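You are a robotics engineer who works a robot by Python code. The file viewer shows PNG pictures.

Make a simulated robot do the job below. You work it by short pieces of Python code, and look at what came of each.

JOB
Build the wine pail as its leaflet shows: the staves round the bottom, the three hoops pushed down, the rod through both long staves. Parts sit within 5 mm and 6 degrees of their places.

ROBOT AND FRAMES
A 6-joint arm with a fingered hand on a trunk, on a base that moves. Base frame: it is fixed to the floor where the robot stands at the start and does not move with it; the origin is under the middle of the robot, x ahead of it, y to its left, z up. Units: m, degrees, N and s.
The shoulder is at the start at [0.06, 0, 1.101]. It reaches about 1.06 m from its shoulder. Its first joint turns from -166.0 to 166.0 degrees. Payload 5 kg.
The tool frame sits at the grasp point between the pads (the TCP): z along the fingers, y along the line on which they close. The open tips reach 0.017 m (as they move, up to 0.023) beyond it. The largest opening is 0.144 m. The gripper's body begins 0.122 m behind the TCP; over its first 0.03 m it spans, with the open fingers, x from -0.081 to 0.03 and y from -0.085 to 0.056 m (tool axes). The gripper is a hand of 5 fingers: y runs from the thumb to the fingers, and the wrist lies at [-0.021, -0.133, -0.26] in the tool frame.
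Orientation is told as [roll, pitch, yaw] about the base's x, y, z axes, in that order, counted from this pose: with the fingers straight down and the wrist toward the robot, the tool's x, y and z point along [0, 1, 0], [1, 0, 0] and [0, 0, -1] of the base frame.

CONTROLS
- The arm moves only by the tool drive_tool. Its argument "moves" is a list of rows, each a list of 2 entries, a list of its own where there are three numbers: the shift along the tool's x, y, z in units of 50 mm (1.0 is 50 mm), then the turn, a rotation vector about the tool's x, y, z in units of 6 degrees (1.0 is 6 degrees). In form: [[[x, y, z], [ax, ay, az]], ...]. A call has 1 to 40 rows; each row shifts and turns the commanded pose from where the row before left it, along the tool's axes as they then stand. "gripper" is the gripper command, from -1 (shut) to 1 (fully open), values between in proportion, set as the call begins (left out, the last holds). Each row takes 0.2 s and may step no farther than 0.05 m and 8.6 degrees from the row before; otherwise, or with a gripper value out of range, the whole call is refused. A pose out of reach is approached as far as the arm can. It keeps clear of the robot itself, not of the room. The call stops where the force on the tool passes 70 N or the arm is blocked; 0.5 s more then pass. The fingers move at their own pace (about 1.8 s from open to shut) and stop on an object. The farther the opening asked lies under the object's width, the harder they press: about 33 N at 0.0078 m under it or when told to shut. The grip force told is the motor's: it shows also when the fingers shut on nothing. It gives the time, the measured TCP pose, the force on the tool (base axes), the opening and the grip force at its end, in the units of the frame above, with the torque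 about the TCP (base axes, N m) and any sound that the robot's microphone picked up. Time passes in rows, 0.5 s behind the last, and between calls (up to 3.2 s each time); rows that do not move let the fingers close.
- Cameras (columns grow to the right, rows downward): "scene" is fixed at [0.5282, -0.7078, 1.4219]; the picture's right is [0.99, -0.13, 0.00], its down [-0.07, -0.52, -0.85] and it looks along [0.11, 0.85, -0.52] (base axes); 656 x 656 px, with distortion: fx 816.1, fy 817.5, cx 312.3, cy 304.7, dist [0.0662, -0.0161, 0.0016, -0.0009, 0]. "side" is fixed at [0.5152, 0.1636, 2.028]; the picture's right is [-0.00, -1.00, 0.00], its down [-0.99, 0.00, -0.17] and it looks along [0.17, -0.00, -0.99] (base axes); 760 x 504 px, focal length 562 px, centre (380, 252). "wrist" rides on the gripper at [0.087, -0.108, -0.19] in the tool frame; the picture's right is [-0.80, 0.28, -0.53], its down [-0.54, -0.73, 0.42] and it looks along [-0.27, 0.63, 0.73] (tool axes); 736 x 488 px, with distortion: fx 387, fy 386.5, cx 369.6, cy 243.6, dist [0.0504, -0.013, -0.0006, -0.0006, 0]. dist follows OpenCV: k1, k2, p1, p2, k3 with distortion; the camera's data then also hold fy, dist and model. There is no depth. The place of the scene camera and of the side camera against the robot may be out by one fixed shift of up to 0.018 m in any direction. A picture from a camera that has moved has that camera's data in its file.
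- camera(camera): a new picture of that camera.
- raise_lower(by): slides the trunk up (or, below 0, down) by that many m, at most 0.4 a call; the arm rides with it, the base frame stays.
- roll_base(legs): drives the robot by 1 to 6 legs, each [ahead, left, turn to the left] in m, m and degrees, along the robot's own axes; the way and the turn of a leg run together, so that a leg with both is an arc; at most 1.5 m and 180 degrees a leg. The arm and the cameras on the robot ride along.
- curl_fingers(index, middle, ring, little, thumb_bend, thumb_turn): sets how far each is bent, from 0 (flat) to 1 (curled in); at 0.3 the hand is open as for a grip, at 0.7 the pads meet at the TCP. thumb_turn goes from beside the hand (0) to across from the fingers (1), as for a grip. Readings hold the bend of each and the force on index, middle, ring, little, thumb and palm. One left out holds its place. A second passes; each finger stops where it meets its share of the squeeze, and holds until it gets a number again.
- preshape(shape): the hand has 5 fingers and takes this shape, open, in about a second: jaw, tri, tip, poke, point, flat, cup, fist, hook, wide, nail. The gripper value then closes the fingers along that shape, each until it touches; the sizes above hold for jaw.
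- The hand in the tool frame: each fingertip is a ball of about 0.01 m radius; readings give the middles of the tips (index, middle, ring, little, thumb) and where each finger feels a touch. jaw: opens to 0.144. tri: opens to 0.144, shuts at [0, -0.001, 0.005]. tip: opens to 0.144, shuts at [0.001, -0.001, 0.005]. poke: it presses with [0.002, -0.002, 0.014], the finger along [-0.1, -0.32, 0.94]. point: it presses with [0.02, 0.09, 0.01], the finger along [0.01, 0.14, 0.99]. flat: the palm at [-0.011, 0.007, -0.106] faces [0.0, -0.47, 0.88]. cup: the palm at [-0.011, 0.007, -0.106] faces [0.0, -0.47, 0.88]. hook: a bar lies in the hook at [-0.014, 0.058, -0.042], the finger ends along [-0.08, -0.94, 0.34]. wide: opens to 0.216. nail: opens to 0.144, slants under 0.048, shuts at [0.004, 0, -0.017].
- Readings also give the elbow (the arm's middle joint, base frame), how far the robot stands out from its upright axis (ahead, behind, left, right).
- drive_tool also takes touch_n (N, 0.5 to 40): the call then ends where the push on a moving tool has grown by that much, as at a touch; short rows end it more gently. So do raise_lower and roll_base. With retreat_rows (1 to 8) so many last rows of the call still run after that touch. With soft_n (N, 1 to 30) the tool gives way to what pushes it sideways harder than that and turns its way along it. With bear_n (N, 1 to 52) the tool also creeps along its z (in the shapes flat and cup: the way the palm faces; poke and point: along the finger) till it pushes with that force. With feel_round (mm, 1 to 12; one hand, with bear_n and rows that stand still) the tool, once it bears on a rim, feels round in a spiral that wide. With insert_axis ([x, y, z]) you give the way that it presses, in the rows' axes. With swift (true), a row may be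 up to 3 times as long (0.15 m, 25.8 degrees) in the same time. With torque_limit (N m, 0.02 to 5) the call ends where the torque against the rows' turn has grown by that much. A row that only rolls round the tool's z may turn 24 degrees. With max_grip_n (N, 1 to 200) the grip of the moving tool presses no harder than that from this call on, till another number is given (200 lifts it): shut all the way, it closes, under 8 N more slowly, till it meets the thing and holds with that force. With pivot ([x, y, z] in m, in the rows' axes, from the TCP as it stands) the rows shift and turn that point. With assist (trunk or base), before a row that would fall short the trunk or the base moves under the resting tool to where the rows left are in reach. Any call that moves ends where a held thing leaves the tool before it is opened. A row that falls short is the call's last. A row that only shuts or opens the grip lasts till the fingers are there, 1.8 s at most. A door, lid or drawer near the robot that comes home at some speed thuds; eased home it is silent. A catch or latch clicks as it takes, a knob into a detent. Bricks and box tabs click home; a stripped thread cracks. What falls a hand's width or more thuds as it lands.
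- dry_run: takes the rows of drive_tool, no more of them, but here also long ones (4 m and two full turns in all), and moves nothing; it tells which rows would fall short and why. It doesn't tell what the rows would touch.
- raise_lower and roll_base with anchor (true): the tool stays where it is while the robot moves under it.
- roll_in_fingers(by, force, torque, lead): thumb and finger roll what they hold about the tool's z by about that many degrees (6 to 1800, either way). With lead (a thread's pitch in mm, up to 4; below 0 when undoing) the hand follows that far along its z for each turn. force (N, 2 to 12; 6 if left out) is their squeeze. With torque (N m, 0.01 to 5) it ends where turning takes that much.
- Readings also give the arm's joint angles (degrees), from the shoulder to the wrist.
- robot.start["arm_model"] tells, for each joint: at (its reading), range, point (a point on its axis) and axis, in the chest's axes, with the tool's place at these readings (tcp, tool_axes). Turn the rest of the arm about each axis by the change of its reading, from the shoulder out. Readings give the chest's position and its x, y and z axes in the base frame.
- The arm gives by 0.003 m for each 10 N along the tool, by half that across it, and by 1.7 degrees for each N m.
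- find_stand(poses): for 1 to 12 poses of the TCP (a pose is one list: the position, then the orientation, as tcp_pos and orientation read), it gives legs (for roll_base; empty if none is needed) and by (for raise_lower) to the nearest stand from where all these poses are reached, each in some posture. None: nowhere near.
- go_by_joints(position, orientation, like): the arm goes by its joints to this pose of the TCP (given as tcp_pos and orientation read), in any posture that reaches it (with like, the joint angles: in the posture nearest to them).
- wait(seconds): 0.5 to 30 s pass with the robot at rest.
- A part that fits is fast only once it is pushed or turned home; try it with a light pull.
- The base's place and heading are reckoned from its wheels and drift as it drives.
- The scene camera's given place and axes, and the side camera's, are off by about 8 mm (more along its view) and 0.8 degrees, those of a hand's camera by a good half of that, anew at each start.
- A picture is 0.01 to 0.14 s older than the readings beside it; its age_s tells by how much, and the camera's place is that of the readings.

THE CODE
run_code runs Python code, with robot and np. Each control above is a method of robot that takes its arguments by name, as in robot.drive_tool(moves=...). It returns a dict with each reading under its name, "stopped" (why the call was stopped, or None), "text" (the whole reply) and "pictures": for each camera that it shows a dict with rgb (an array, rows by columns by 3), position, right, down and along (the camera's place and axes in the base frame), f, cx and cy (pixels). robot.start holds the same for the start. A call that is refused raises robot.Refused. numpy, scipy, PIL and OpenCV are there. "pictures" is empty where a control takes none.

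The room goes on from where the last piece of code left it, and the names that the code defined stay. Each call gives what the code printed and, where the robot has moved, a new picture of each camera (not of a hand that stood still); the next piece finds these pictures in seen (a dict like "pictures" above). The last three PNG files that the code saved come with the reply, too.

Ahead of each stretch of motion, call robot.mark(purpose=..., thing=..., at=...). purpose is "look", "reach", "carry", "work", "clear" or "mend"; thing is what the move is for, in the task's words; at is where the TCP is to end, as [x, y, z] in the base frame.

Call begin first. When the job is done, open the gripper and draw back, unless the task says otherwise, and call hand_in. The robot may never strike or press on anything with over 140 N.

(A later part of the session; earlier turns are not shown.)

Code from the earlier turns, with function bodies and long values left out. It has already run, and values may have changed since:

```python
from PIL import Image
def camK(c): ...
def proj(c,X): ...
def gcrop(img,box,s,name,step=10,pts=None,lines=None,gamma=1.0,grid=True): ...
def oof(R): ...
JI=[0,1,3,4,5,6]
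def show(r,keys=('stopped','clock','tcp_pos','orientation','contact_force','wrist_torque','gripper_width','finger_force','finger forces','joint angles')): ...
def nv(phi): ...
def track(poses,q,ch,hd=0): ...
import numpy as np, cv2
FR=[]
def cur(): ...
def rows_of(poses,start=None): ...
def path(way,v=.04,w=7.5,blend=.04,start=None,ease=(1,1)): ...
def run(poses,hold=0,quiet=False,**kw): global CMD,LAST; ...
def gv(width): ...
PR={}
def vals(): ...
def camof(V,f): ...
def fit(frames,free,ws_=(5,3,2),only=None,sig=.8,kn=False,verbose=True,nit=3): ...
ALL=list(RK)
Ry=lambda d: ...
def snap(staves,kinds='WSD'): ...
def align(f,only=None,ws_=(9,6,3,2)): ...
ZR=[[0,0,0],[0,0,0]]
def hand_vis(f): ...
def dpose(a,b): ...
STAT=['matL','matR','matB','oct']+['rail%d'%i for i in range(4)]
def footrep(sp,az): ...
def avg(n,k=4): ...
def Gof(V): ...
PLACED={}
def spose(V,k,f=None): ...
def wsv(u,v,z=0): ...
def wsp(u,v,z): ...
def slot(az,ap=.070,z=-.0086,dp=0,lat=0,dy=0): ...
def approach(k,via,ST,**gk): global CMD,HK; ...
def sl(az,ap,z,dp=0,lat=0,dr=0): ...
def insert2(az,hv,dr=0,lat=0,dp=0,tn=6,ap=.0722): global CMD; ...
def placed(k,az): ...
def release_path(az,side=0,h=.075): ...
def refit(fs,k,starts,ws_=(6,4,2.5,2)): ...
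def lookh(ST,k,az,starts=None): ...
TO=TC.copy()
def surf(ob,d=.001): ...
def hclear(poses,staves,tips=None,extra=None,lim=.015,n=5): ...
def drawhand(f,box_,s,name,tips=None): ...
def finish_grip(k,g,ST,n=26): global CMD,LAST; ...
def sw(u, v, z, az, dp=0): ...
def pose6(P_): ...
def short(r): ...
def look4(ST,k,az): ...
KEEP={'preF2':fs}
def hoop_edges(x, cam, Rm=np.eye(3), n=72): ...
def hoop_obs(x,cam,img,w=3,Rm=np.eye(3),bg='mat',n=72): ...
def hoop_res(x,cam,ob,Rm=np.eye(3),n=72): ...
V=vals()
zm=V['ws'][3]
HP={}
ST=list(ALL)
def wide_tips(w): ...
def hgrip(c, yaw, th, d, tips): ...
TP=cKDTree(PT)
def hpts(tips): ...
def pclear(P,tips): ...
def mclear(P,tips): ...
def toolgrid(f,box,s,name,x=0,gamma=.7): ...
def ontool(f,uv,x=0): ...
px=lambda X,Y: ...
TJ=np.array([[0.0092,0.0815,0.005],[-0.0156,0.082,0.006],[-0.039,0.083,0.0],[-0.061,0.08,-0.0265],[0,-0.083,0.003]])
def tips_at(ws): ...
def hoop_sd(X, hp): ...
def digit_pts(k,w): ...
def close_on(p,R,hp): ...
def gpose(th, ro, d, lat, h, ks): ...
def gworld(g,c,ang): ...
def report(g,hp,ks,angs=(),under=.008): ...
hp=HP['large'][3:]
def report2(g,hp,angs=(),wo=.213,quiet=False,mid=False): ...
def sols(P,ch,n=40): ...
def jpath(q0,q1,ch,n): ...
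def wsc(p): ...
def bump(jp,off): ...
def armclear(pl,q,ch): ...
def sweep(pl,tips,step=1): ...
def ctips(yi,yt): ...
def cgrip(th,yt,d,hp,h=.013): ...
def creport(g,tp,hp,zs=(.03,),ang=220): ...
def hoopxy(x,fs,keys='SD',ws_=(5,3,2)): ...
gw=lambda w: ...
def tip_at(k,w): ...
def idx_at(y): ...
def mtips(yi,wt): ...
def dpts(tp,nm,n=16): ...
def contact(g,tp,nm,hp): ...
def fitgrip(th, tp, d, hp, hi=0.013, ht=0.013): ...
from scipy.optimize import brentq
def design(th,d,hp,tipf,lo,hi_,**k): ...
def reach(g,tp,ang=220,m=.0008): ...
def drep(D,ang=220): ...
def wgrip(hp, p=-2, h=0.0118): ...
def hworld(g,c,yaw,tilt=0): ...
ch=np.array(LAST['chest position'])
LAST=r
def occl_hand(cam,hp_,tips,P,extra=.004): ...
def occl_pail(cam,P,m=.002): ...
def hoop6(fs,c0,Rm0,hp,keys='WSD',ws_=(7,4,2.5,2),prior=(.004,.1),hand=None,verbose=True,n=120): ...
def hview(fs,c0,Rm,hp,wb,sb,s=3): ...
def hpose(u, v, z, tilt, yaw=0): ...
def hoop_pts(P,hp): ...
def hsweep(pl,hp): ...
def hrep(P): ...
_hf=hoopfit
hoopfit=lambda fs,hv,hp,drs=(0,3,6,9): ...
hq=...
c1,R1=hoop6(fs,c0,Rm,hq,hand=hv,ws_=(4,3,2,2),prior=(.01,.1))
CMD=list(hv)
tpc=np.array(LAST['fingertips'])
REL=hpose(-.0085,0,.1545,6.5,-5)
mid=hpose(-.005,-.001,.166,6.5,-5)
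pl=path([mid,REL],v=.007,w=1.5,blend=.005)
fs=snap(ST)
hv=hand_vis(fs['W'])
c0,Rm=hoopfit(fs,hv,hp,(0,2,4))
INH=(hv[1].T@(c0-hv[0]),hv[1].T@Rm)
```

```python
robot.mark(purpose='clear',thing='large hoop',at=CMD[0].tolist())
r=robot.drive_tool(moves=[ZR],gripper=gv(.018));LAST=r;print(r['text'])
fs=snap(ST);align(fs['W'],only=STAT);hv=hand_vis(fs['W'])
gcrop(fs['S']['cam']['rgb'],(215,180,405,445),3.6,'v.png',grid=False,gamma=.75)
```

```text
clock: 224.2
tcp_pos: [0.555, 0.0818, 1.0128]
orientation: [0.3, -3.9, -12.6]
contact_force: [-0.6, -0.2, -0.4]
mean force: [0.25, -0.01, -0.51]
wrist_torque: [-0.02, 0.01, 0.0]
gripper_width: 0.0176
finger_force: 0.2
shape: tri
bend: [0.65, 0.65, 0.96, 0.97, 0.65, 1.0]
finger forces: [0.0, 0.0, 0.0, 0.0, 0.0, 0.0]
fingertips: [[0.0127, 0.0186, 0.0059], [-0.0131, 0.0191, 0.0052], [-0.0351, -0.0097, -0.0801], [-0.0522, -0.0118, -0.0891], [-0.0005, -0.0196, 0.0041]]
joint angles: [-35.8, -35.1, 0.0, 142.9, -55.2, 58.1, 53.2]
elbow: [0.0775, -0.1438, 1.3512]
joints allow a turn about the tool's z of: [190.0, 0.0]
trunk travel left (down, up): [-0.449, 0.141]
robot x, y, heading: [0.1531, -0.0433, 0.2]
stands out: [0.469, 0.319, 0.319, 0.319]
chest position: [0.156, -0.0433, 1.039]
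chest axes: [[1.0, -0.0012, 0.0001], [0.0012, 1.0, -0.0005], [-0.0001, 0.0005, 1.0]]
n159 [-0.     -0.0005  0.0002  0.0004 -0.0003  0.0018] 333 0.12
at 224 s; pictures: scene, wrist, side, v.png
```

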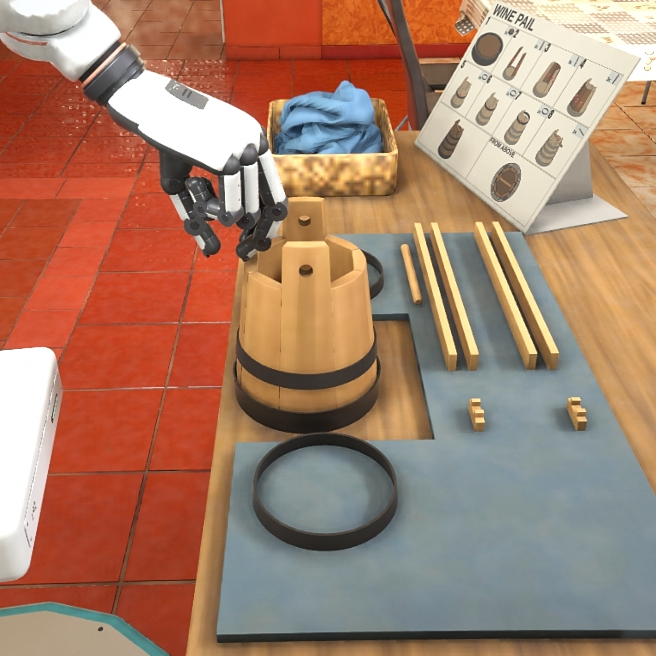

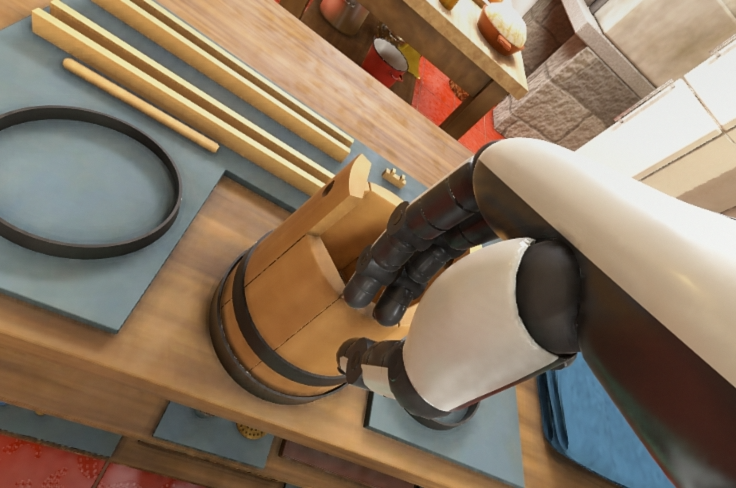

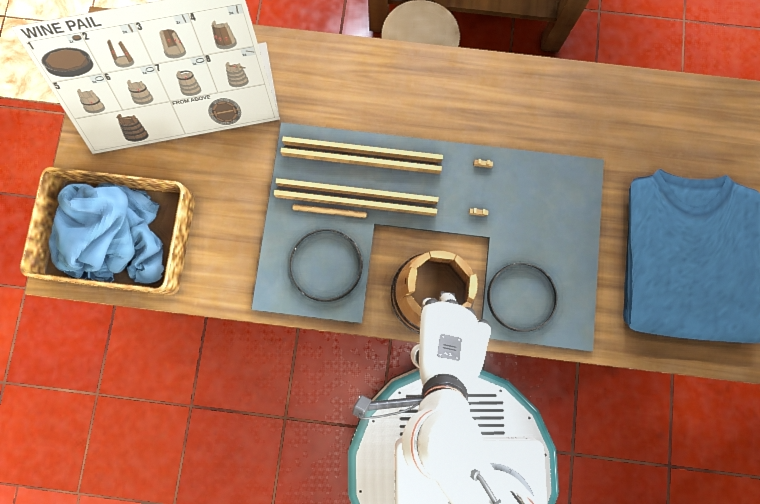

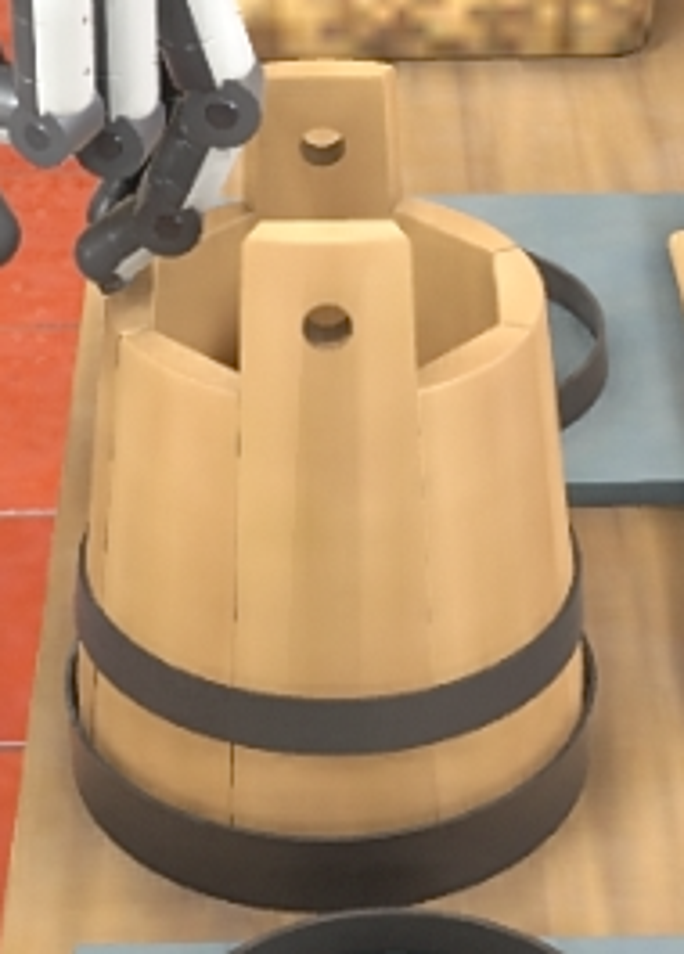

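```python
KEEP['Ldrop']=fs
for f in fs.values(): f['st']['p'],f['st']['R']=hv
cL,RL=hoop6(fs,wsp(0,0,.045),np.eye(3),hp,keys='WS',hand=hv,prior=(.01,.1));hview(fs,cL,RL,hp,(190,200,400,420),(220,280,400,440),4)
def staves_fit(fs,ks):
    for k in ks: PR[k][1]=PR[k][0].copy()
    fit(list(fs.values()),ks,only=ks,ws_=(2.5,2,1.5),verbose=False)
    for k in ks: print(k,footrep(spose(vals(),k),PLACED[k]))
SAVE={k:PR[k][0].copy() for k in ALL}
staves_fit(fs,list(ALL))
```

```text
[('W', 87, np.float64(0.03), np.float64(0.18)), ('S', 119, np.float64(-0.14), np.float64(0.37))] centre [-0.6  0.  46.7] normal(deg u,v) [1.9 0.4]
F1 foot ap 72.5 lat -2.0 z -8.7 | top ap 51.7 lat -1.1 z 160.5 | yaw,pitch,roll [ 1.2  0.3 -0.1]
F2 foot ap 72.4 lat -0.5 z -8.7 | top ap 52.3 lat -0.2 z 160.6 | yaw,pitch,roll [2.8 0.1 0.2]
F3 foot ap 72.5 lat -2.1 z -8.8 | top ap 52.2 lat -1.8 z 160.4 | yaw,pitch,roll [ 0.6  0.2 -0.1]
F4 foot ap 72.6 lat -1.0 z -8.8 | top ap 52.3 lat -1.2 z 160.5 | yaw,pitch,roll [0.7 0.2 0.1]
B1 foot ap 72.2 lat -1.0 z -8.7 | top ap 52.5 lat -0.7 z 160.6 | yaw,pitch,roll [ 0.8 -0.  -0. ]
B2 foot ap 72.3 lat -1.0 z -9.1 | top ap 52.4 lat -0.6 z 160.2 | yaw,pitch,roll [ 0.1  0.  -0.1]
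B3 foot ap 72.2 lat -4.4 z -8.6 | top ap 52.2 lat -1.0 z 160.7 | yaw,pitch,roll [ 1.4  0.1 -1. ]
B4 foot ap 72.5 lat 0.4 z -8.7 | top ap 52.1 lat 1.0 z 160.6 | yaw,pitch,roll [ 0.   0.2 -0.2]
at 224 s; pictures: v.png
```

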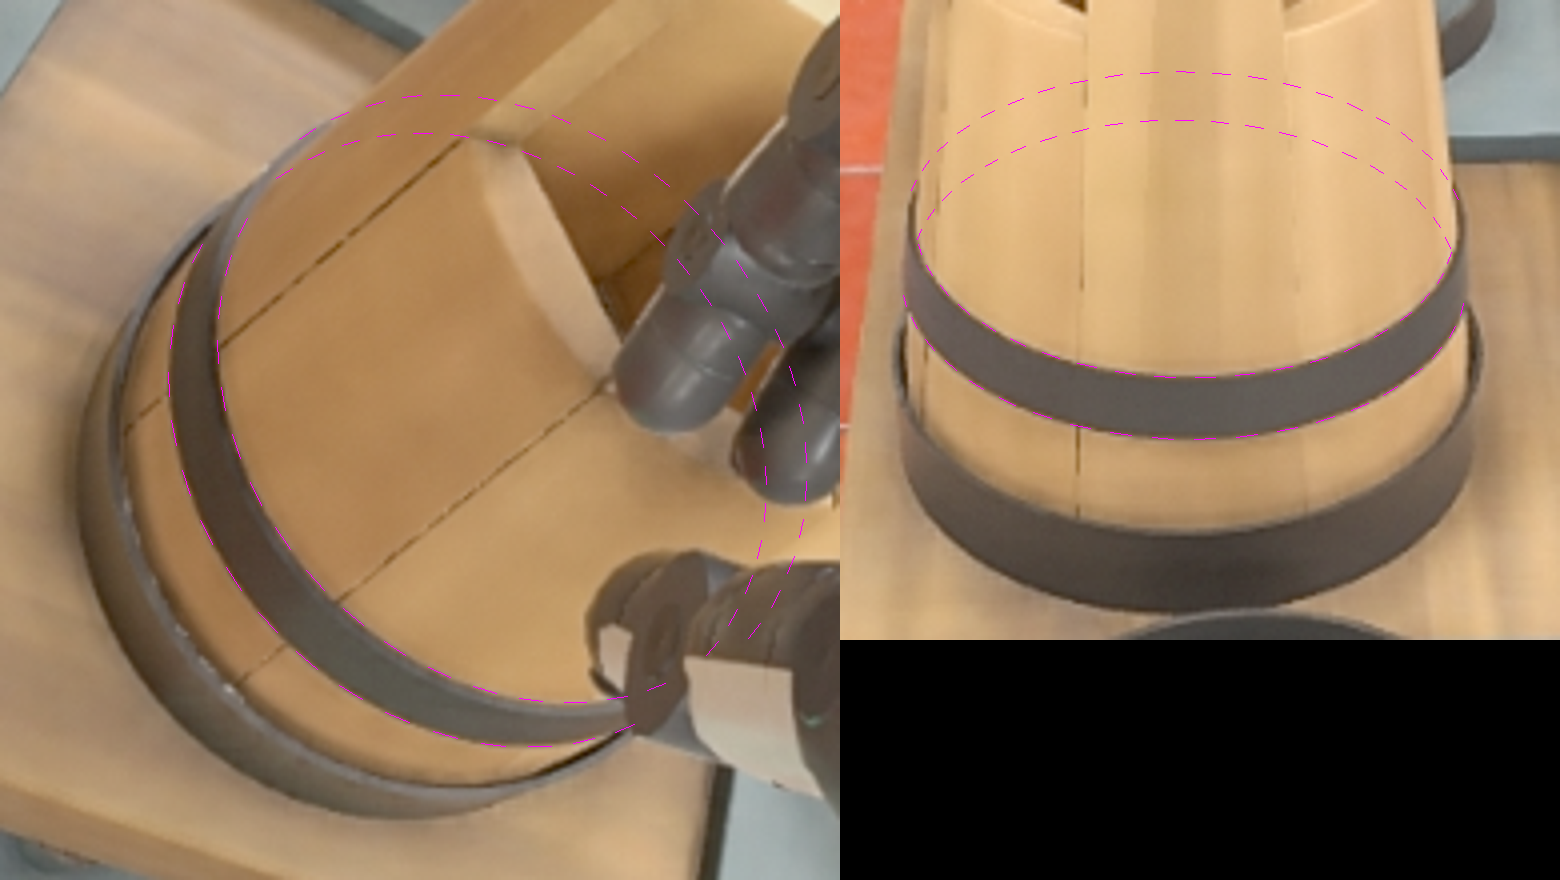

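```python
for k in ALL: PR[k][0]=SAVE[k].copy()
cand=[]
for i,f in enumerate(FR):
    if f['kind']!='W': continue
    c=camof(vals(),f) if 'n' in f else f['cam']
    X=np.array([[1.06,.55,.9],[1.1,.45,.95],[1.08,.62,.93]]);d=(X-c['position'])@c['along']
    if (d>0).all():
        uv=proj(c,X)
        if ((uv>10)&(uv<[726,478])).all(1).sum()>=2: cand.append((i,d.mean().round(2),uv.round().tolist()))
print(cand)
```

```text
[(23, np.float64(0.32), [[82.0, 167.0], [234.0, 164.0], [-15.0, 75.0]]), (24, np.float64(0.77), [[570.0, 173.0], [611.0, 211.0], [590.0, 146.0]]), (27, np.float64(0.76), [[574.0, 164.0], [618.0, 200.0], [593.0, 136.0]]), (30, np.float64(0.75), [[581.0, 157.0], [627.0, 193.0], [600.0, 128.0]]), (33, np.float64(0.78), [[557.0, 171.0], [598.0, 208.0], [576.0, 144.0]]), (101, np.float64(0.35), [[156.0, 86.0], [288.0, 83.0], [78.0, -4.0]]), (102, np.float64(0.33), [[161.0, 59.0], [302.0, 57.0], [76.0, -42.0]]), (126, np.float64(0.89), [[442.0, 73.0], [455.0, 121.0], [457.0, 66.0]]), (129, np.float64(0.89), [[443.0, 74.0], [455.0, 121.0], [458.0, 67.0]]), (132, np.float64(0.92), [[468.0, 112.0], [479.0, 156.0], [482.0, 107.0]]), (135, np.float64(0.91), [[477.0, 116.0], [487.0, 161.0], [491.0, 111.0]]), (138, np.float64(0.91), [[474.0, 114.0], [485.0, 159.0], [488.0, 109.0]]), (141, np.float64(0.9), [[463.0, 91.0], [476.0, 136.0], [476.0, 85.0]])]
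at 224 s; pictures: none, as the robot has not moved
```

```python
ims=[Image.fromarray(FR[i]['cam']['rgb']) for i in (23,101,6,11)]
im=Image.new('RGB',(1472,976))
for j,a in enumerate(ims): im.paste(a,((j%2)*736,(j//2)*488))
im.save('v.png')
gcrop(avg('side',6),(10,0,290,160),5,'h.png',grid=False)
```

```text
at 224 s; pictures: v.png, h.png
```

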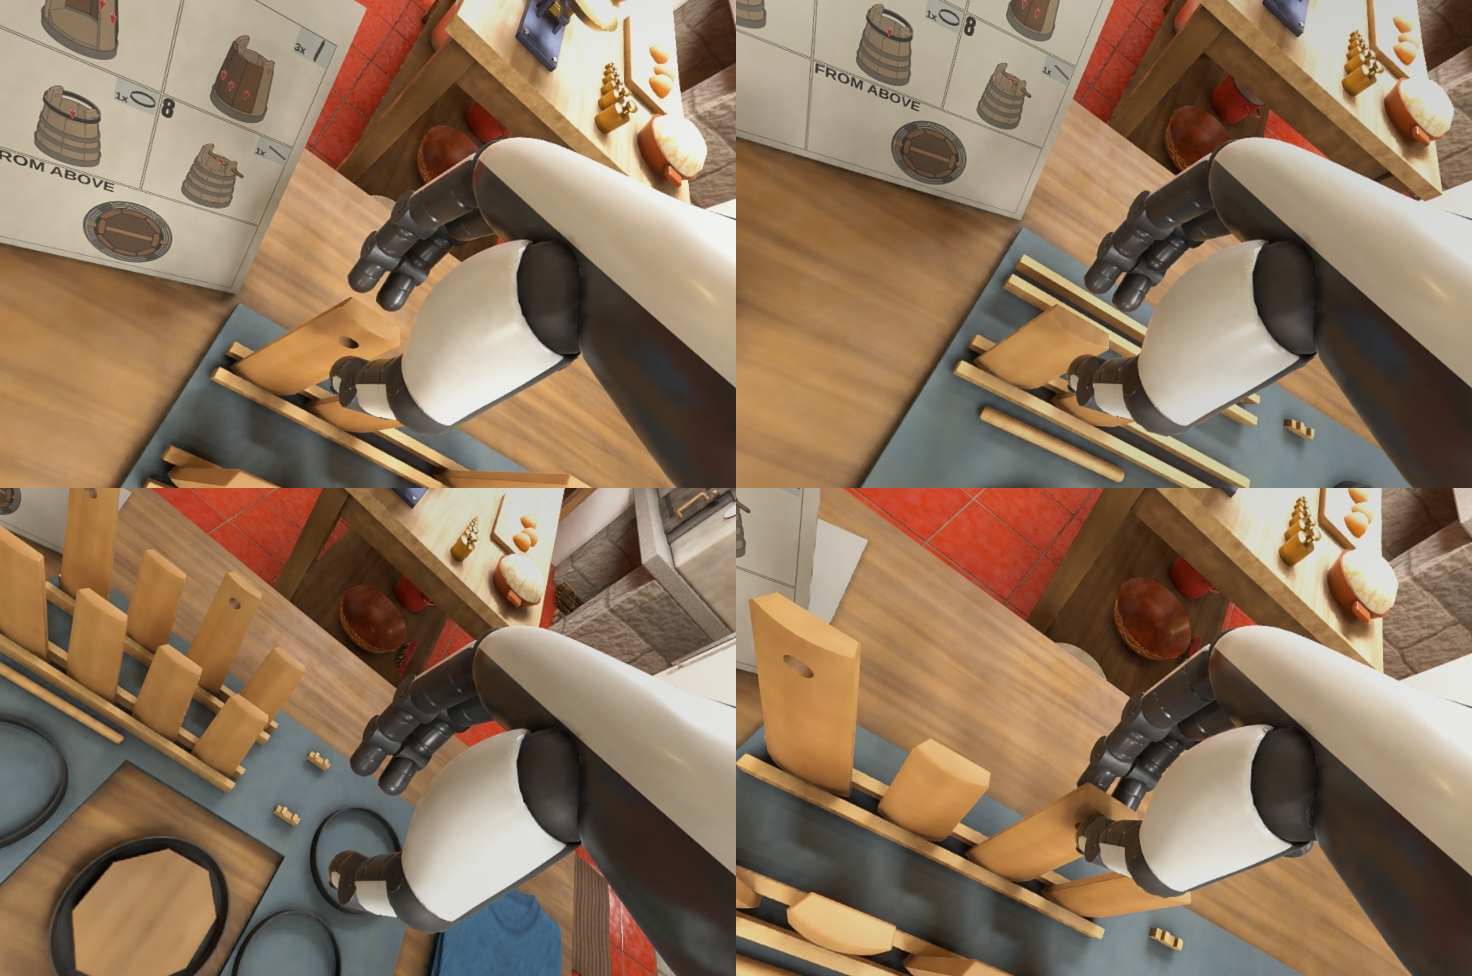

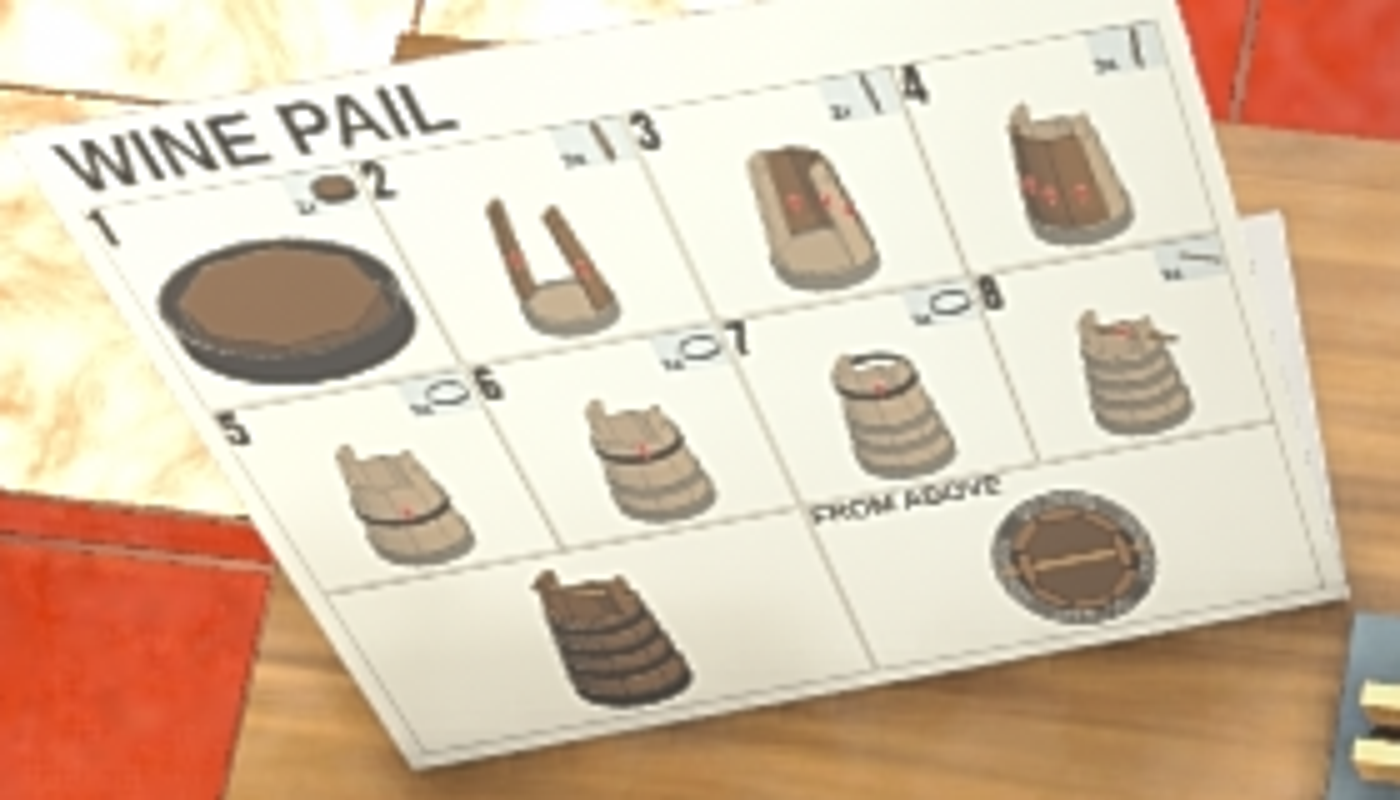

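```python
gcrop(FR[23]['cam']['rgb'],(0,50,300,290),5,'h.png',step=20,grid=True,gamma=.8)
```

```text
at 224 s; pictures: h.png
```

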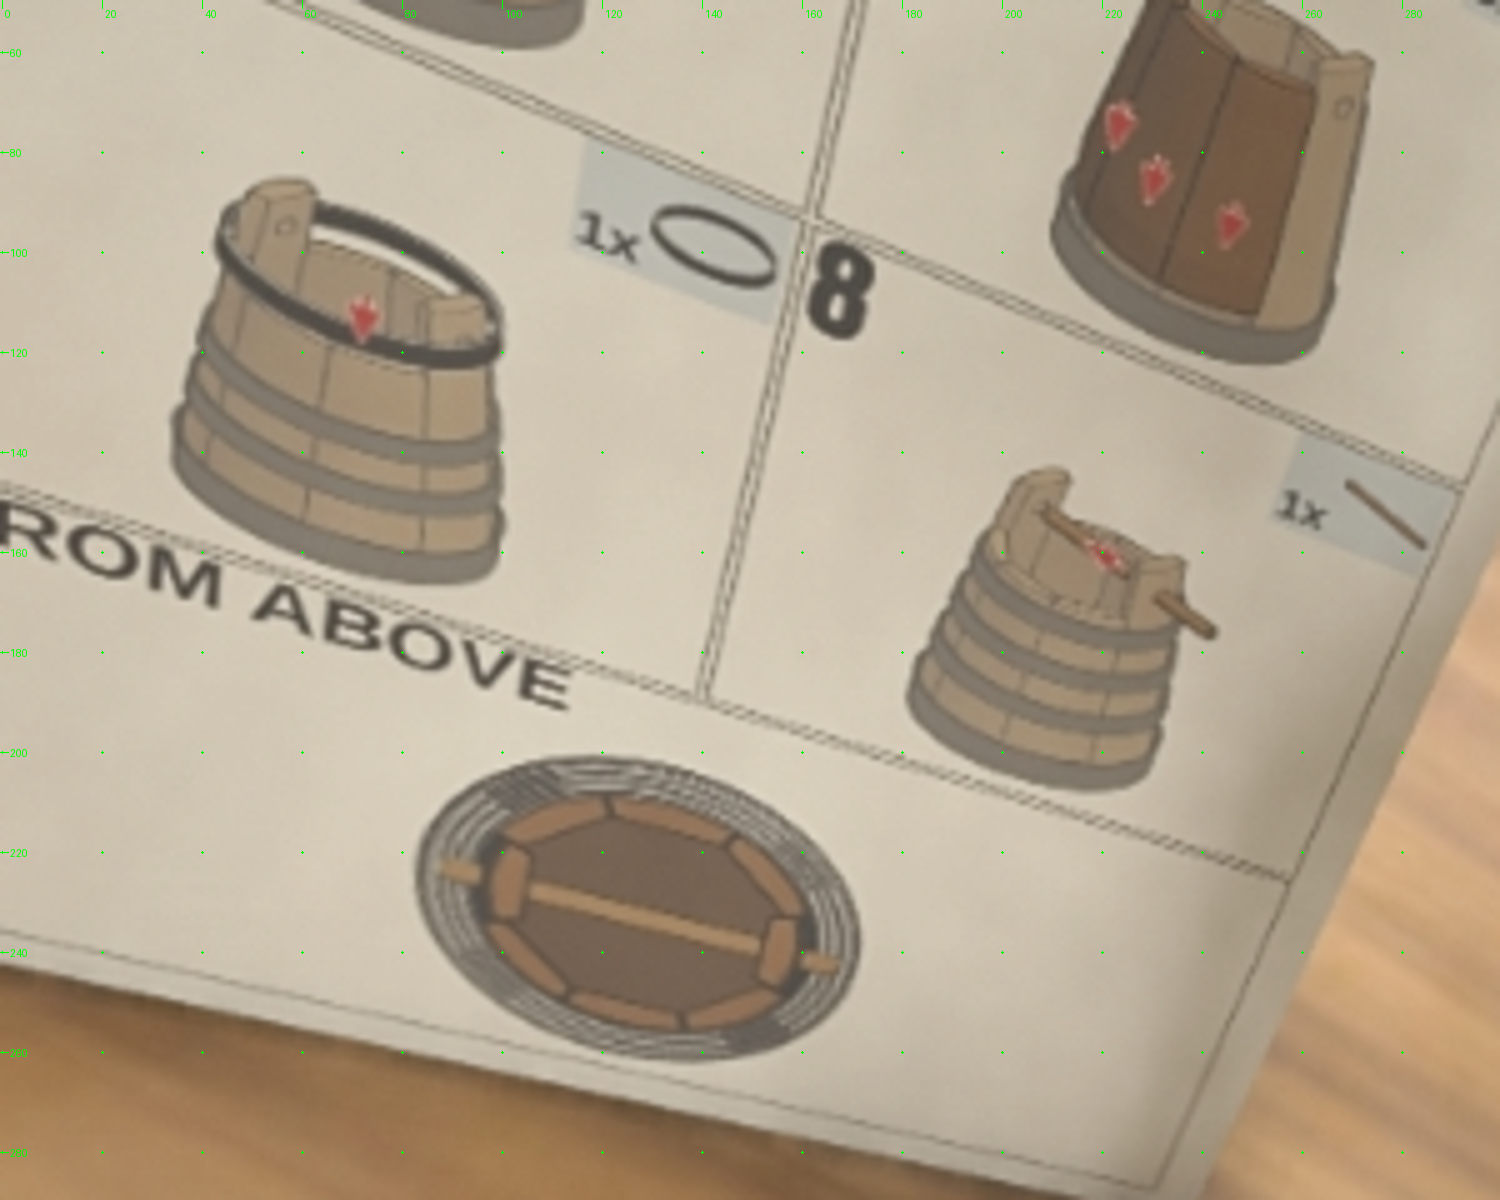

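```python
f=FR[23];K_,d_=camK(f['cam'])
def und(p): return cv2.undistortPoints(np.array(p,float).reshape(-1,1,2),K_,d_).reshape(-1,2)
src=und((np.array([(812,222),(1463,490),(1290,880),(707,700)])/5-.5)+[0,50])
W_,H_=700,680
Hm=cv2.getPerspectiveTransform(np.float32([(W_,0),(2*W_,0),(2*W_,H_),(W_,H_)]),np.float32(src))
gx,gy=np.meshgrid(np.arange(2*W_),np.arange(H_));pn=cv2.perspectiveTransform(np.stack([gx,gy],-1).reshape(-1,1,2).astype(np.float64),Hm).reshape(-1,2)
uv=cv2.projectPoints(np.c_[pn,np.ones(len(pn))],np.zeros(3),np.zeros(3),K_,d_)[0].reshape(H_,2*W_,2).astype(np.float32)
rect=cv2.remap(f['cam']['rgb'],uv[...,0],uv[...,1],cv2.INTER_CUBIC)
gcrop(rect,(150,130,1300,680),1.4,'h.png',step=50,gamma=.8)
for x0 in (380,1075):
    pr=rect[:,x0-8:x0+8].astype(float).mean(1);s=pr[:,0]-pr[:,2];L=pr.mean(1)
    from scipy.signal import find_peaks
    g=np.abs(np.gradient(cv2.GaussianBlur(L[:,None],(1,7),2)[:,0]));pk=find_peaks(g,height=.8,distance=8)[0];print(x0,[(int(p),round(g[p],1)) for p in pk if 150<p<670])
```

```text
380 [(195, np.float64(10.1)), (225, np.float64(11.8)), (240, np.float64(10.4)), (249, np.float64(2.0)), (269, np.float64(0.8)), (326, np.float64(5.9)), (351, np.float64(8.5)), (359, np.float64(2.1)), (445, np.float64(4.6)), (454, np.float64(1.8)), (483, np.float64(3.2)), (516, np.float64(3.0)), (528, np.float64(1.0)), (554, np.float64(2.5)), (600, np.float64(4.1)), (610, np.float64(1.4)), (651, np.float64(7.7))]
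1075 [(237, np.float64(9.0)), (247, np.float64(1.2)), (264, np.float64(1.0)), (272, np.float64(2.8)), (282, np.float64(3.4)), (297, np.float64(2.8)), (350, np.float64(1.1)), (364, np.float64(1.3)), (374, np.float64(4.0)), (385, np.float64(1.4)), (412, np.float64(2.8)), (446, np.float64(2.7)), (458, np.float64(1.0)), (483, np.float64(2.3)), (516, np.float64(2.6)), (554, np.float64(2.2)), (598, np.float64(3.1)), (610, np.float64(0.8)), (651, np.float64(8.0))]
at 224 s; pictures: h.png
```

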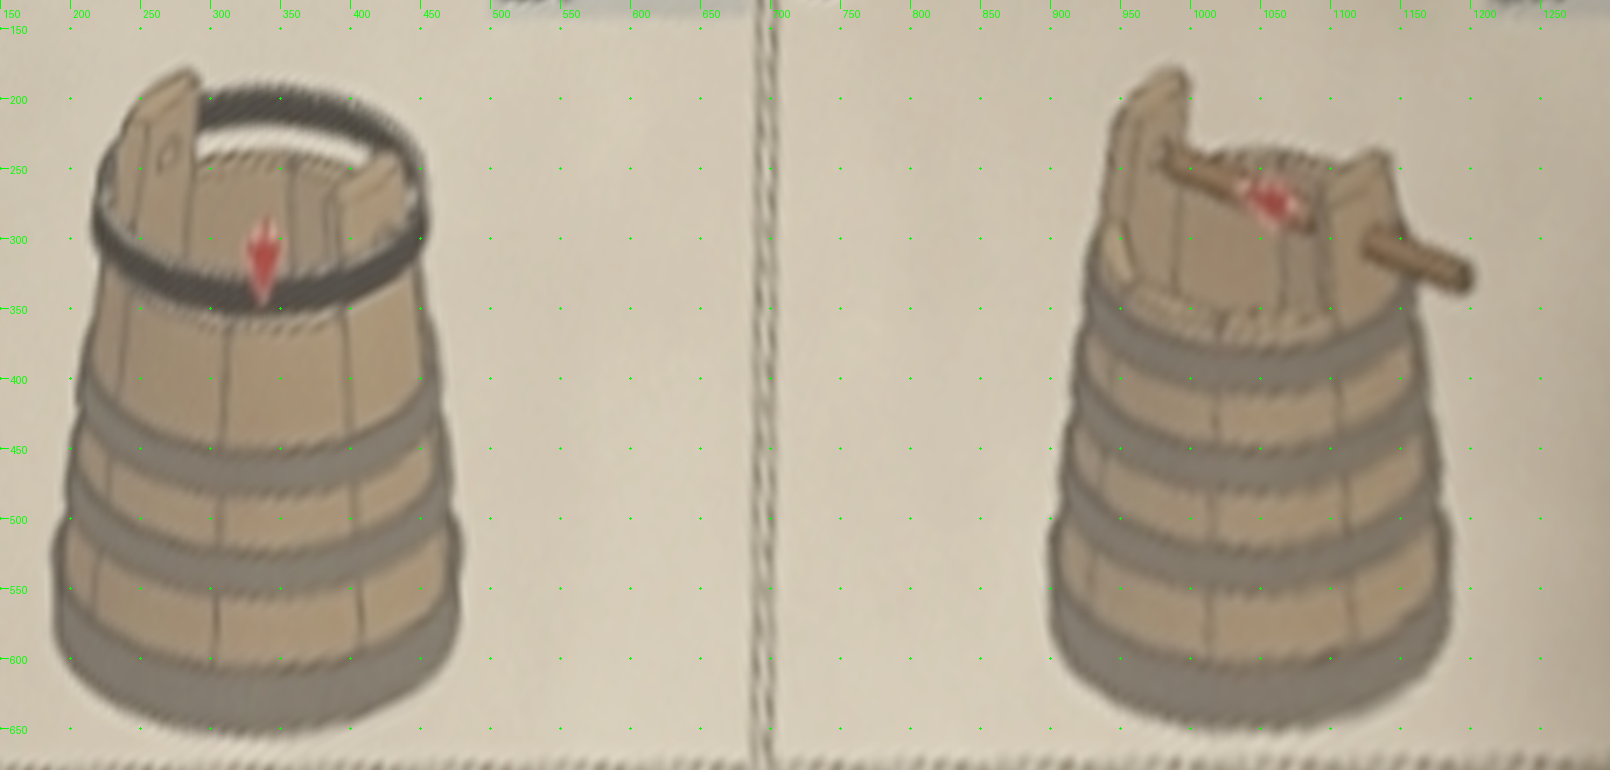

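```python
def cone_sd(X):
    # X rel. to pail axis/mat; distance to the outer cone (valid below the short tops)
    return (np.hypot(X[:,0],X[:,1])-(.066+.1173*(.1606-X[:,2])))*.9932
def pgrip(th,d,zl,inter=.0004):
    def f(w):
        tp=tips_at(w);a=tp[0]-tp[4];Lc=np.linalg.norm(a);a/=Lc;m=(tp[0]+tp[4])/2;zt=np.array([0,0,1.])-a*a[2];zt/=np.linalg.norm(zt);B=np.c_[np.cross(a,zt),a,zt]
        R=np.diag([1.,-1,-1])@Ry(-th)@B.T;g=(np.array([d,-.0004*-1,zl+.0078])-R@m,R);X=g[0]+tp[[0,4]]@R.T
        return (cone_sd(X)-[.0096,.0105]).mean()+inter,g,tp
    w=brentq(lambda w:f(w)[0],.09,.2);return w,f(w)[1],f(w)[2]
def prep(w,g,tp,ang):
    Hl,Hr,Hn=hpts(tp);P=gworld(g,wsp(0,0,0),ang);X=P[0]+Hl@P[1].T;d=TP.query(X)[0]-Hr;far=np.min([np.linalg.norm(Hl-tp[i],axis=1) for i in (0,4)],0)>.015
    return 'w %.0f '%(w*1e3)+str({str(n):round(float(d[far&(Hn==n)].min()*1e3),1) for n in sorted(set(Hn)) if d[far&(Hn==n)].min()<.012})+' cam z %.0f'%((X[:,2]-Hr-zm)[Hn=='cam'].min()*1e3)
for zl in (.0637,.109):
  for th in (60,68,76):
    for d in (.024,.031,.038):
        print(zl,th,d,prep(*pgrip(th,d,zl),120))
w,g,tp=pgrip(70,.031,.0637)
for ang in (90,105,120,135):
    P=gworld(g,wsp(0,0,0),ang);print(ang,[s.round(1) for s in sols(P,ch,10) if s[4]>0],wsc(P[0]+P[1]@[.087,-.108,-.19]).round(3),prep(w,g,tp,ang))
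```

```text
0.0637 60 0.024 w 145 {'f0': -0.1, 'f1': -2.1, 'f2': -0.4, 'f3': -5.7, 'th': -0.8} cam z 66
0.0637 60 0.031 w 140 {'f0': 1.9, 'f1': -2.9, 'f2': -2.1, 'f3': -3.5, 'th': 0.9} cam z 66
0.0637 60 0.038 w 134 {'f0': 4.9, 'f1': -3.9, 'f2': -3.6, 'f3': -1.8, 'th': 2.6} cam z 66
0.0637 68 0.024 w 145 {'f0': 0.2, 'f1': -1.3, 'f2': 0.5, 'f3': 0.7, 'th': -0.6} cam z 37
0.0637 68 0.031 w 140 {'f0': 2.0, 'f1': -2.0, 'f2': -0.4, 'f3': 3.0, 'th': 1.3} cam z 36
0.0637 68 0.038 w 134 {'f0': 5.1, 'f1': -2.7, 'f2': -1.5, 'f3': 4.6, 'th': 2.9} cam z 36
0.0637 76 0.024 w 145 {'f0': 0.3, 'f1': -0.5, 'f2': 2.0, 'f3': 7.0, 'th': -0.5} cam z 4
0.0637 76 0.031 w 140 {'f0': 2.1, 'f1': -1.0, 'f2': 1.5, 'f3': 9.1, 'th': 1.4} cam z 4
0.0637 76 0.038 w 134 {'f0': 5.2, 'f1': -1.5, 'f2': 0.9, 'f3': 10.4, 'th': 3.1} cam z 4
0.109 60 0.024 w 134 {'f0': 6.3, 'f1': -2.4, 'f2': -0.8, 'f3': -3.3, 'th': 0.6} cam z 111
0.109 60 0.031 w 128 {'f0': 8.2, 'f1': -3.3, 'f2': -2.6, 'f3': 5.6, 'th': 2.3} cam z 111
0.109 60 0.038 w 122 {'f0': 10.2, 'f1': -4.3, 'f2': -4.4, 'f3': 8.1, 'th': 3.9} cam z 111
0.109 68 0.024 w 134 {'f0': 6.5, 'f1': -1.5, 'f2': 0.3, 'f3': 2.7, 'th': 0.8} cam z 82
0.109 68 0.031 w 128 {'f0': 8.4, 'f1': -2.4, 'f2': -0.7, 'f3': 10.4, 'th': 2.6} cam z 81
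0.109 68 0.038 w 122 {'f0': 10.4, 'f1': -3.1, 'f2': -1.7, 'f3': 7.6, 'th': 4.3} cam z 81
0.109 76 0.024 w 134 {'f0': 6.5, 'f1': -0.7, 'f2': 2.1, 'f3': 8.9, 'th': 0.8} cam z 49
0.109 76 0.031 w 128 {'f0': 8.5, 'f1': -1.1, 'f2': 1.7, 'f3': 11.1, 'th': 2.7} cam z 49
0.109 76 0.038 w 122 {'f0': 10.5, 'f1': -1.7, 'f2': 1.2, 'f3': 10.6, 'th': 4.5} cam z 48
90 [array([ -50.9,   33.1,  109.9, -101.8,  109.9,   35. ,    0.1])] [-0.105  0.242  0.054] w 140 {'f0': 1.3, 'f1': -2.1, 'f2': -0.2, 'f3': 4.2, 'th': 1.5} cam z 28
105 [array([ -55.2,   25.5,  123.4, -105.9,   99.4,   43.6,    0.1])] [-0.164  0.207  0.054] w 140 {'f0': 1.8, 'f1': -2.3, 'f2': -0.5, 'f3': 4.7, 'th': 1.5} cam z 28
120 [array([ -58.1,   17.7,  136.9, -113.8,   90.8,   52. ,    0.1])] [-0.212  0.157  0.054] w 140 {'f0': 2.1, 'f1': -1.8, 'f2': 0.0, 'f3': 4.7, 'th': 1.3} cam z 28
135 [array([ -58.5,    9.5,  150.1, -126.3,   84.1,   60.3,    0.1])] [-0.246  0.097  0.054] w 140 {'f0': 1.8, 'f1': -1.5, 'f2': 0.4, 'f3': 5.0, 'th': 1.0} cam z 28
at 224 s; pictures: none, as the robot has not moved
```

```python
ANG=113;wP,gP,tpP=pgrip(78,.028,.0637);print(prep(wP,gP,tpP,ANG))
PU=gworld(gP,wsp(0,0,0),ANG);x0=nv(V['ws'][2]+ANG)
preP=(PU[0]+x0*.05+[0,0,.03],PU[1])
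q=np.array(LAST['joint angles'])[JI];ch=np.array(LAST['chest position']);CMD=list(hv)
w1=(CMD[0]+wsv(-.012,.008,.03),CMD[1]);q1=track([w1],q,ch)[0][:6];qB=[s for s in sols(preP,ch,10) if s[4]>0][0][:6]
jp=jpath(q1,qB,ch,30);s_=np.linspace(0,1,31)[1:];s_=s_*s_*(3-2*s_)*.6+s_*.4
def arcpos(p0,p1,t,dr=0,dz=0):
    a,b=wsc(p0),wsc(p1);r0,r1=np.hypot(*a[:2]),np.hypot(*b[:2]);a0,a1=np.arctan2(a[1],a[0]),np.arctan2(b[1],b[0]);a1=a0+(a1-a0+np.pi)%(2*np.pi)-np.pi
    r_=r0+(r1-r0)*t+dr*np.sin(np.pi*t);an=a0+(a1-a0)*t;return wsp(r_*np.cos(an),r_*np.sin(an),a[2]+(b[2]-a[2])*t+dz*np.sin(np.pi*t))
w_=[w1]+[(arcpos(w1[0],preP[0],t,.05,.025),R) for (p,R),t in zip(jp,s_)];w_[-1]=preP
pl=path(w_,v=.03,w=8,blend=.02);T,m=armclear(pl,q,ch);print(len(pl),m,T[::3].round(1))
tri=lambda w:np.vstack([tips_at(w)[:2]+[[.003,0,0],[.003,0,0]],np.array(TO)[2:4],tips_at(w)[4:]])
print(sweep(pl,tri(.018)));print(sweep(pl,tri(.144)));print(sweep([preP],TJ))
print(robot.dry_run(moves=rows_of(pl))['text'])
```

```text
w 142 {'f0': 1.1, 'f1': -0.8, 'f2': 2.0, 'f3': 9.7, 'th': 0.6} cam z -4
14 170 [[ -37.   -35.7  141.8  -55.5   60.4   52.2    0.     0.1]
 [ -51.8  -25.   132.8  -68.    82.    48.4    0.     0.1]
 [ -61.6   -5.2  122.8  -80.7   98.2   40.1    0.     0.1]
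 [ -64.1   12.1  118.   -94.2  105.    33.3    0.     0.1]
 [ -63.    24.5  122.  -109.6  106.5   34.9    0.     0.1]]
[(16, 175), (35, 193), (38, 193), (42, 189), (39, 184), (39, 178), (42, 170), (42, 161), (40, 149), (32, 136), (22, 118), (10, 76), (0, 43), (-6, 26)]
[(16, 172), (13, 190), (0, 190), (-2, 188), (1, 185), (-1, 181), (7, 173), (16, 164), (23, 153), (27, 140), (30, 118), (30, 76), (29, 43), (29, 26)]
[(28, 26)]
every row is in reach
fingertips at the last pose, as now bent (base frame): [[0.635, 0.14, 0.928], [0.635, 0.136, 0.952], [0.584, 0.203, 0.99], [0.579, 0.207, 1.008], [0.597, 0.129, 0.937]]
at 224 s; pictures: scene, wrist, side
```

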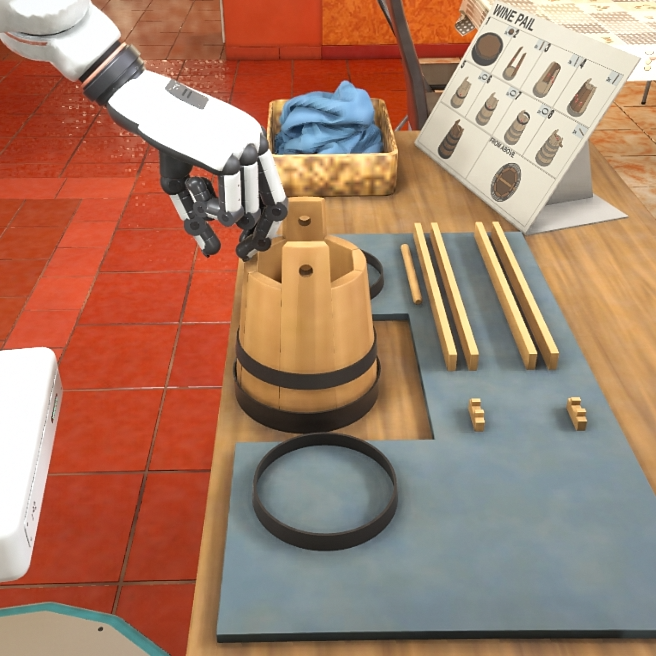

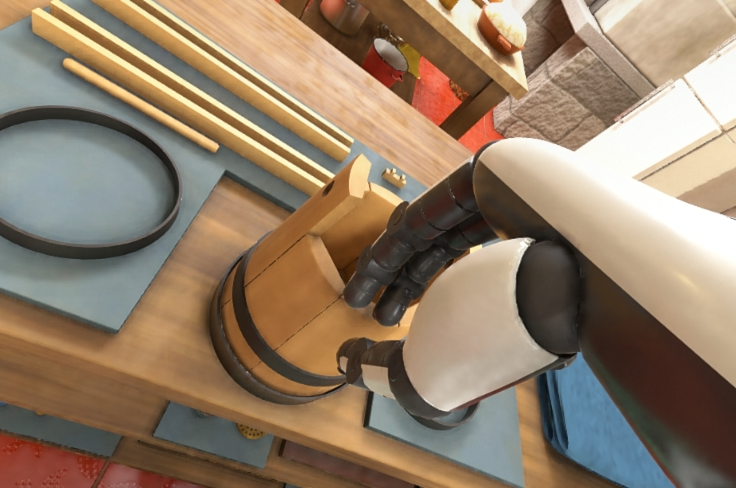

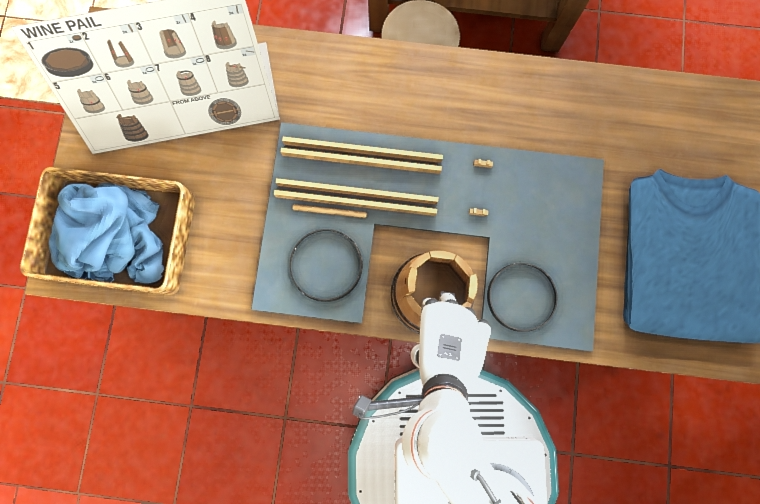

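```python
w1=(CMD[0]+wsv(-.018,.014,.04),CMD[1]);q1=track([w1],q,ch)[0][:6];jp=jpath(q1,qB,ch,30)
w_=[w1]+[(arcpos(w1[0],preP[0],t,.08,.04),R) for (p,R),t in zip(jp,s_)];w_[-1]=preP
pl=path(w_,v=.028,w=8,blend=.02);T,m=armclear(pl,q,ch);print(len(pl),m,T[:,2].max())
sw_=[sweep([P],tri(min(.018+.016*(i+1),.144)))[0][0] for i,P in enumerate(pl)];print(sw_,[s[0] for s in sweep(pl,tri(.144))])
tx=robot.dry_run(moves=rows_of(pl))['text'];assert 'every row is in reach' in tx and min(sw_[1:])>=14
robot.mark(purpose='reach',thing='large hoop',at=PU[0].tolist())
r=run(pl,gripper=1.0);print(short(LAST))
r=robot.preshape(shape='jaw');LAST=r;show(r);print(r['fingertips'])
fs=snap(ST);align(fs['W'],only=STAT+list(ALL));hv=hand_vis(fs['W']);print(dpose(hv,CMD),dpose(hv,cur()))
for f in fs.values(): f['st']['p'],f['st']['R']=hv
cL,RL=hoop6(fs,cL,RL,hp,keys='WS',hand=hv,prior=(.01,.1));hview(fs,cL,RL,hp,(150,100,520,420),(220,180,420,440),3)
```

```text
15 170 141.89095901908001
[16, 24, 33, 37, 39, 42, 43, 46, 51, 52, 49, 43, 37, 31, 29] [16, 12, 7, 11, 24, 30, 38, 46, 51, 52, 49, 43, 37, 31, 29]
{'stopped': None, 'clock': 227.7, 'tcp_pos': [0.6155, 0.138, 0.9396], 'orientation': [-77.6, -3.3, 15.5], 'contact_force': [0.3, 1.0, -0.7], 'wrist_torque': [-0.01, -0.02, 0.02], 'gripper_width': 0.1429, 'finger_force': 0.0, 'finger forces': [0.0, 0.0, 0.0, 0.1, 0.0, 0.0], 'joint angles': [-62.7, 25.9, 0.0, 123.3, -112.1, 106.5, 36.1]}
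   joints allow a turn about the tool's z of [50.0, -160.0]
  off mm [ 1.1 -0.3  0.8] deg [0.36 0.11 0.08]
[]
{'stopped': None, 'clock': 228.6, 'tcp_pos': [0.615, 0.138, 0.94], 'orientation': [-77.6, -3.3, 15.4], 'contact_force': [-0.3, 0.1, 0.0], 'wrist_torque': [0.03, 0.0, -0.03], 'gripper_width': 0.144, 'finger_force': 0.2, 'finger forces': [0.1, 0.0, 0.0, 0.1, 0.0, 0.0], 'joint angles': [-62.7, 25.7, 0.0, 123.4, -112.0, 106.5, 36.0]}
[[0.0089, 0.0826, 0.0043], [-0.0161, 0.0819, 0.0065], [-0.0417, 0.0697, 0.0017], [-0.0631, 0.0687, -0.0209], [0.0005, -0.0823, 0.0028]]
n162 [ 0.0005  0.0005  0.0006 -0.0023  0.0046  0.0029] 401 0.6
(array([-0.7,  0.2,  0.3]), array([0.47, 0.46, 0.09])) (array([-1.2,  0.5, -0.9]), array([0.11, 0.35, 0.12]))
[('W', 24, np.float64(0.13), np.float64(0.29)), ('S', 120, np.float64(-0.13), np.float64(0.34))] centre [ 0.4  0.5 45.6] normal(deg u,v) [0.8 1. ]
at 229 s; pictures: scene, wrist, side, v.png
```

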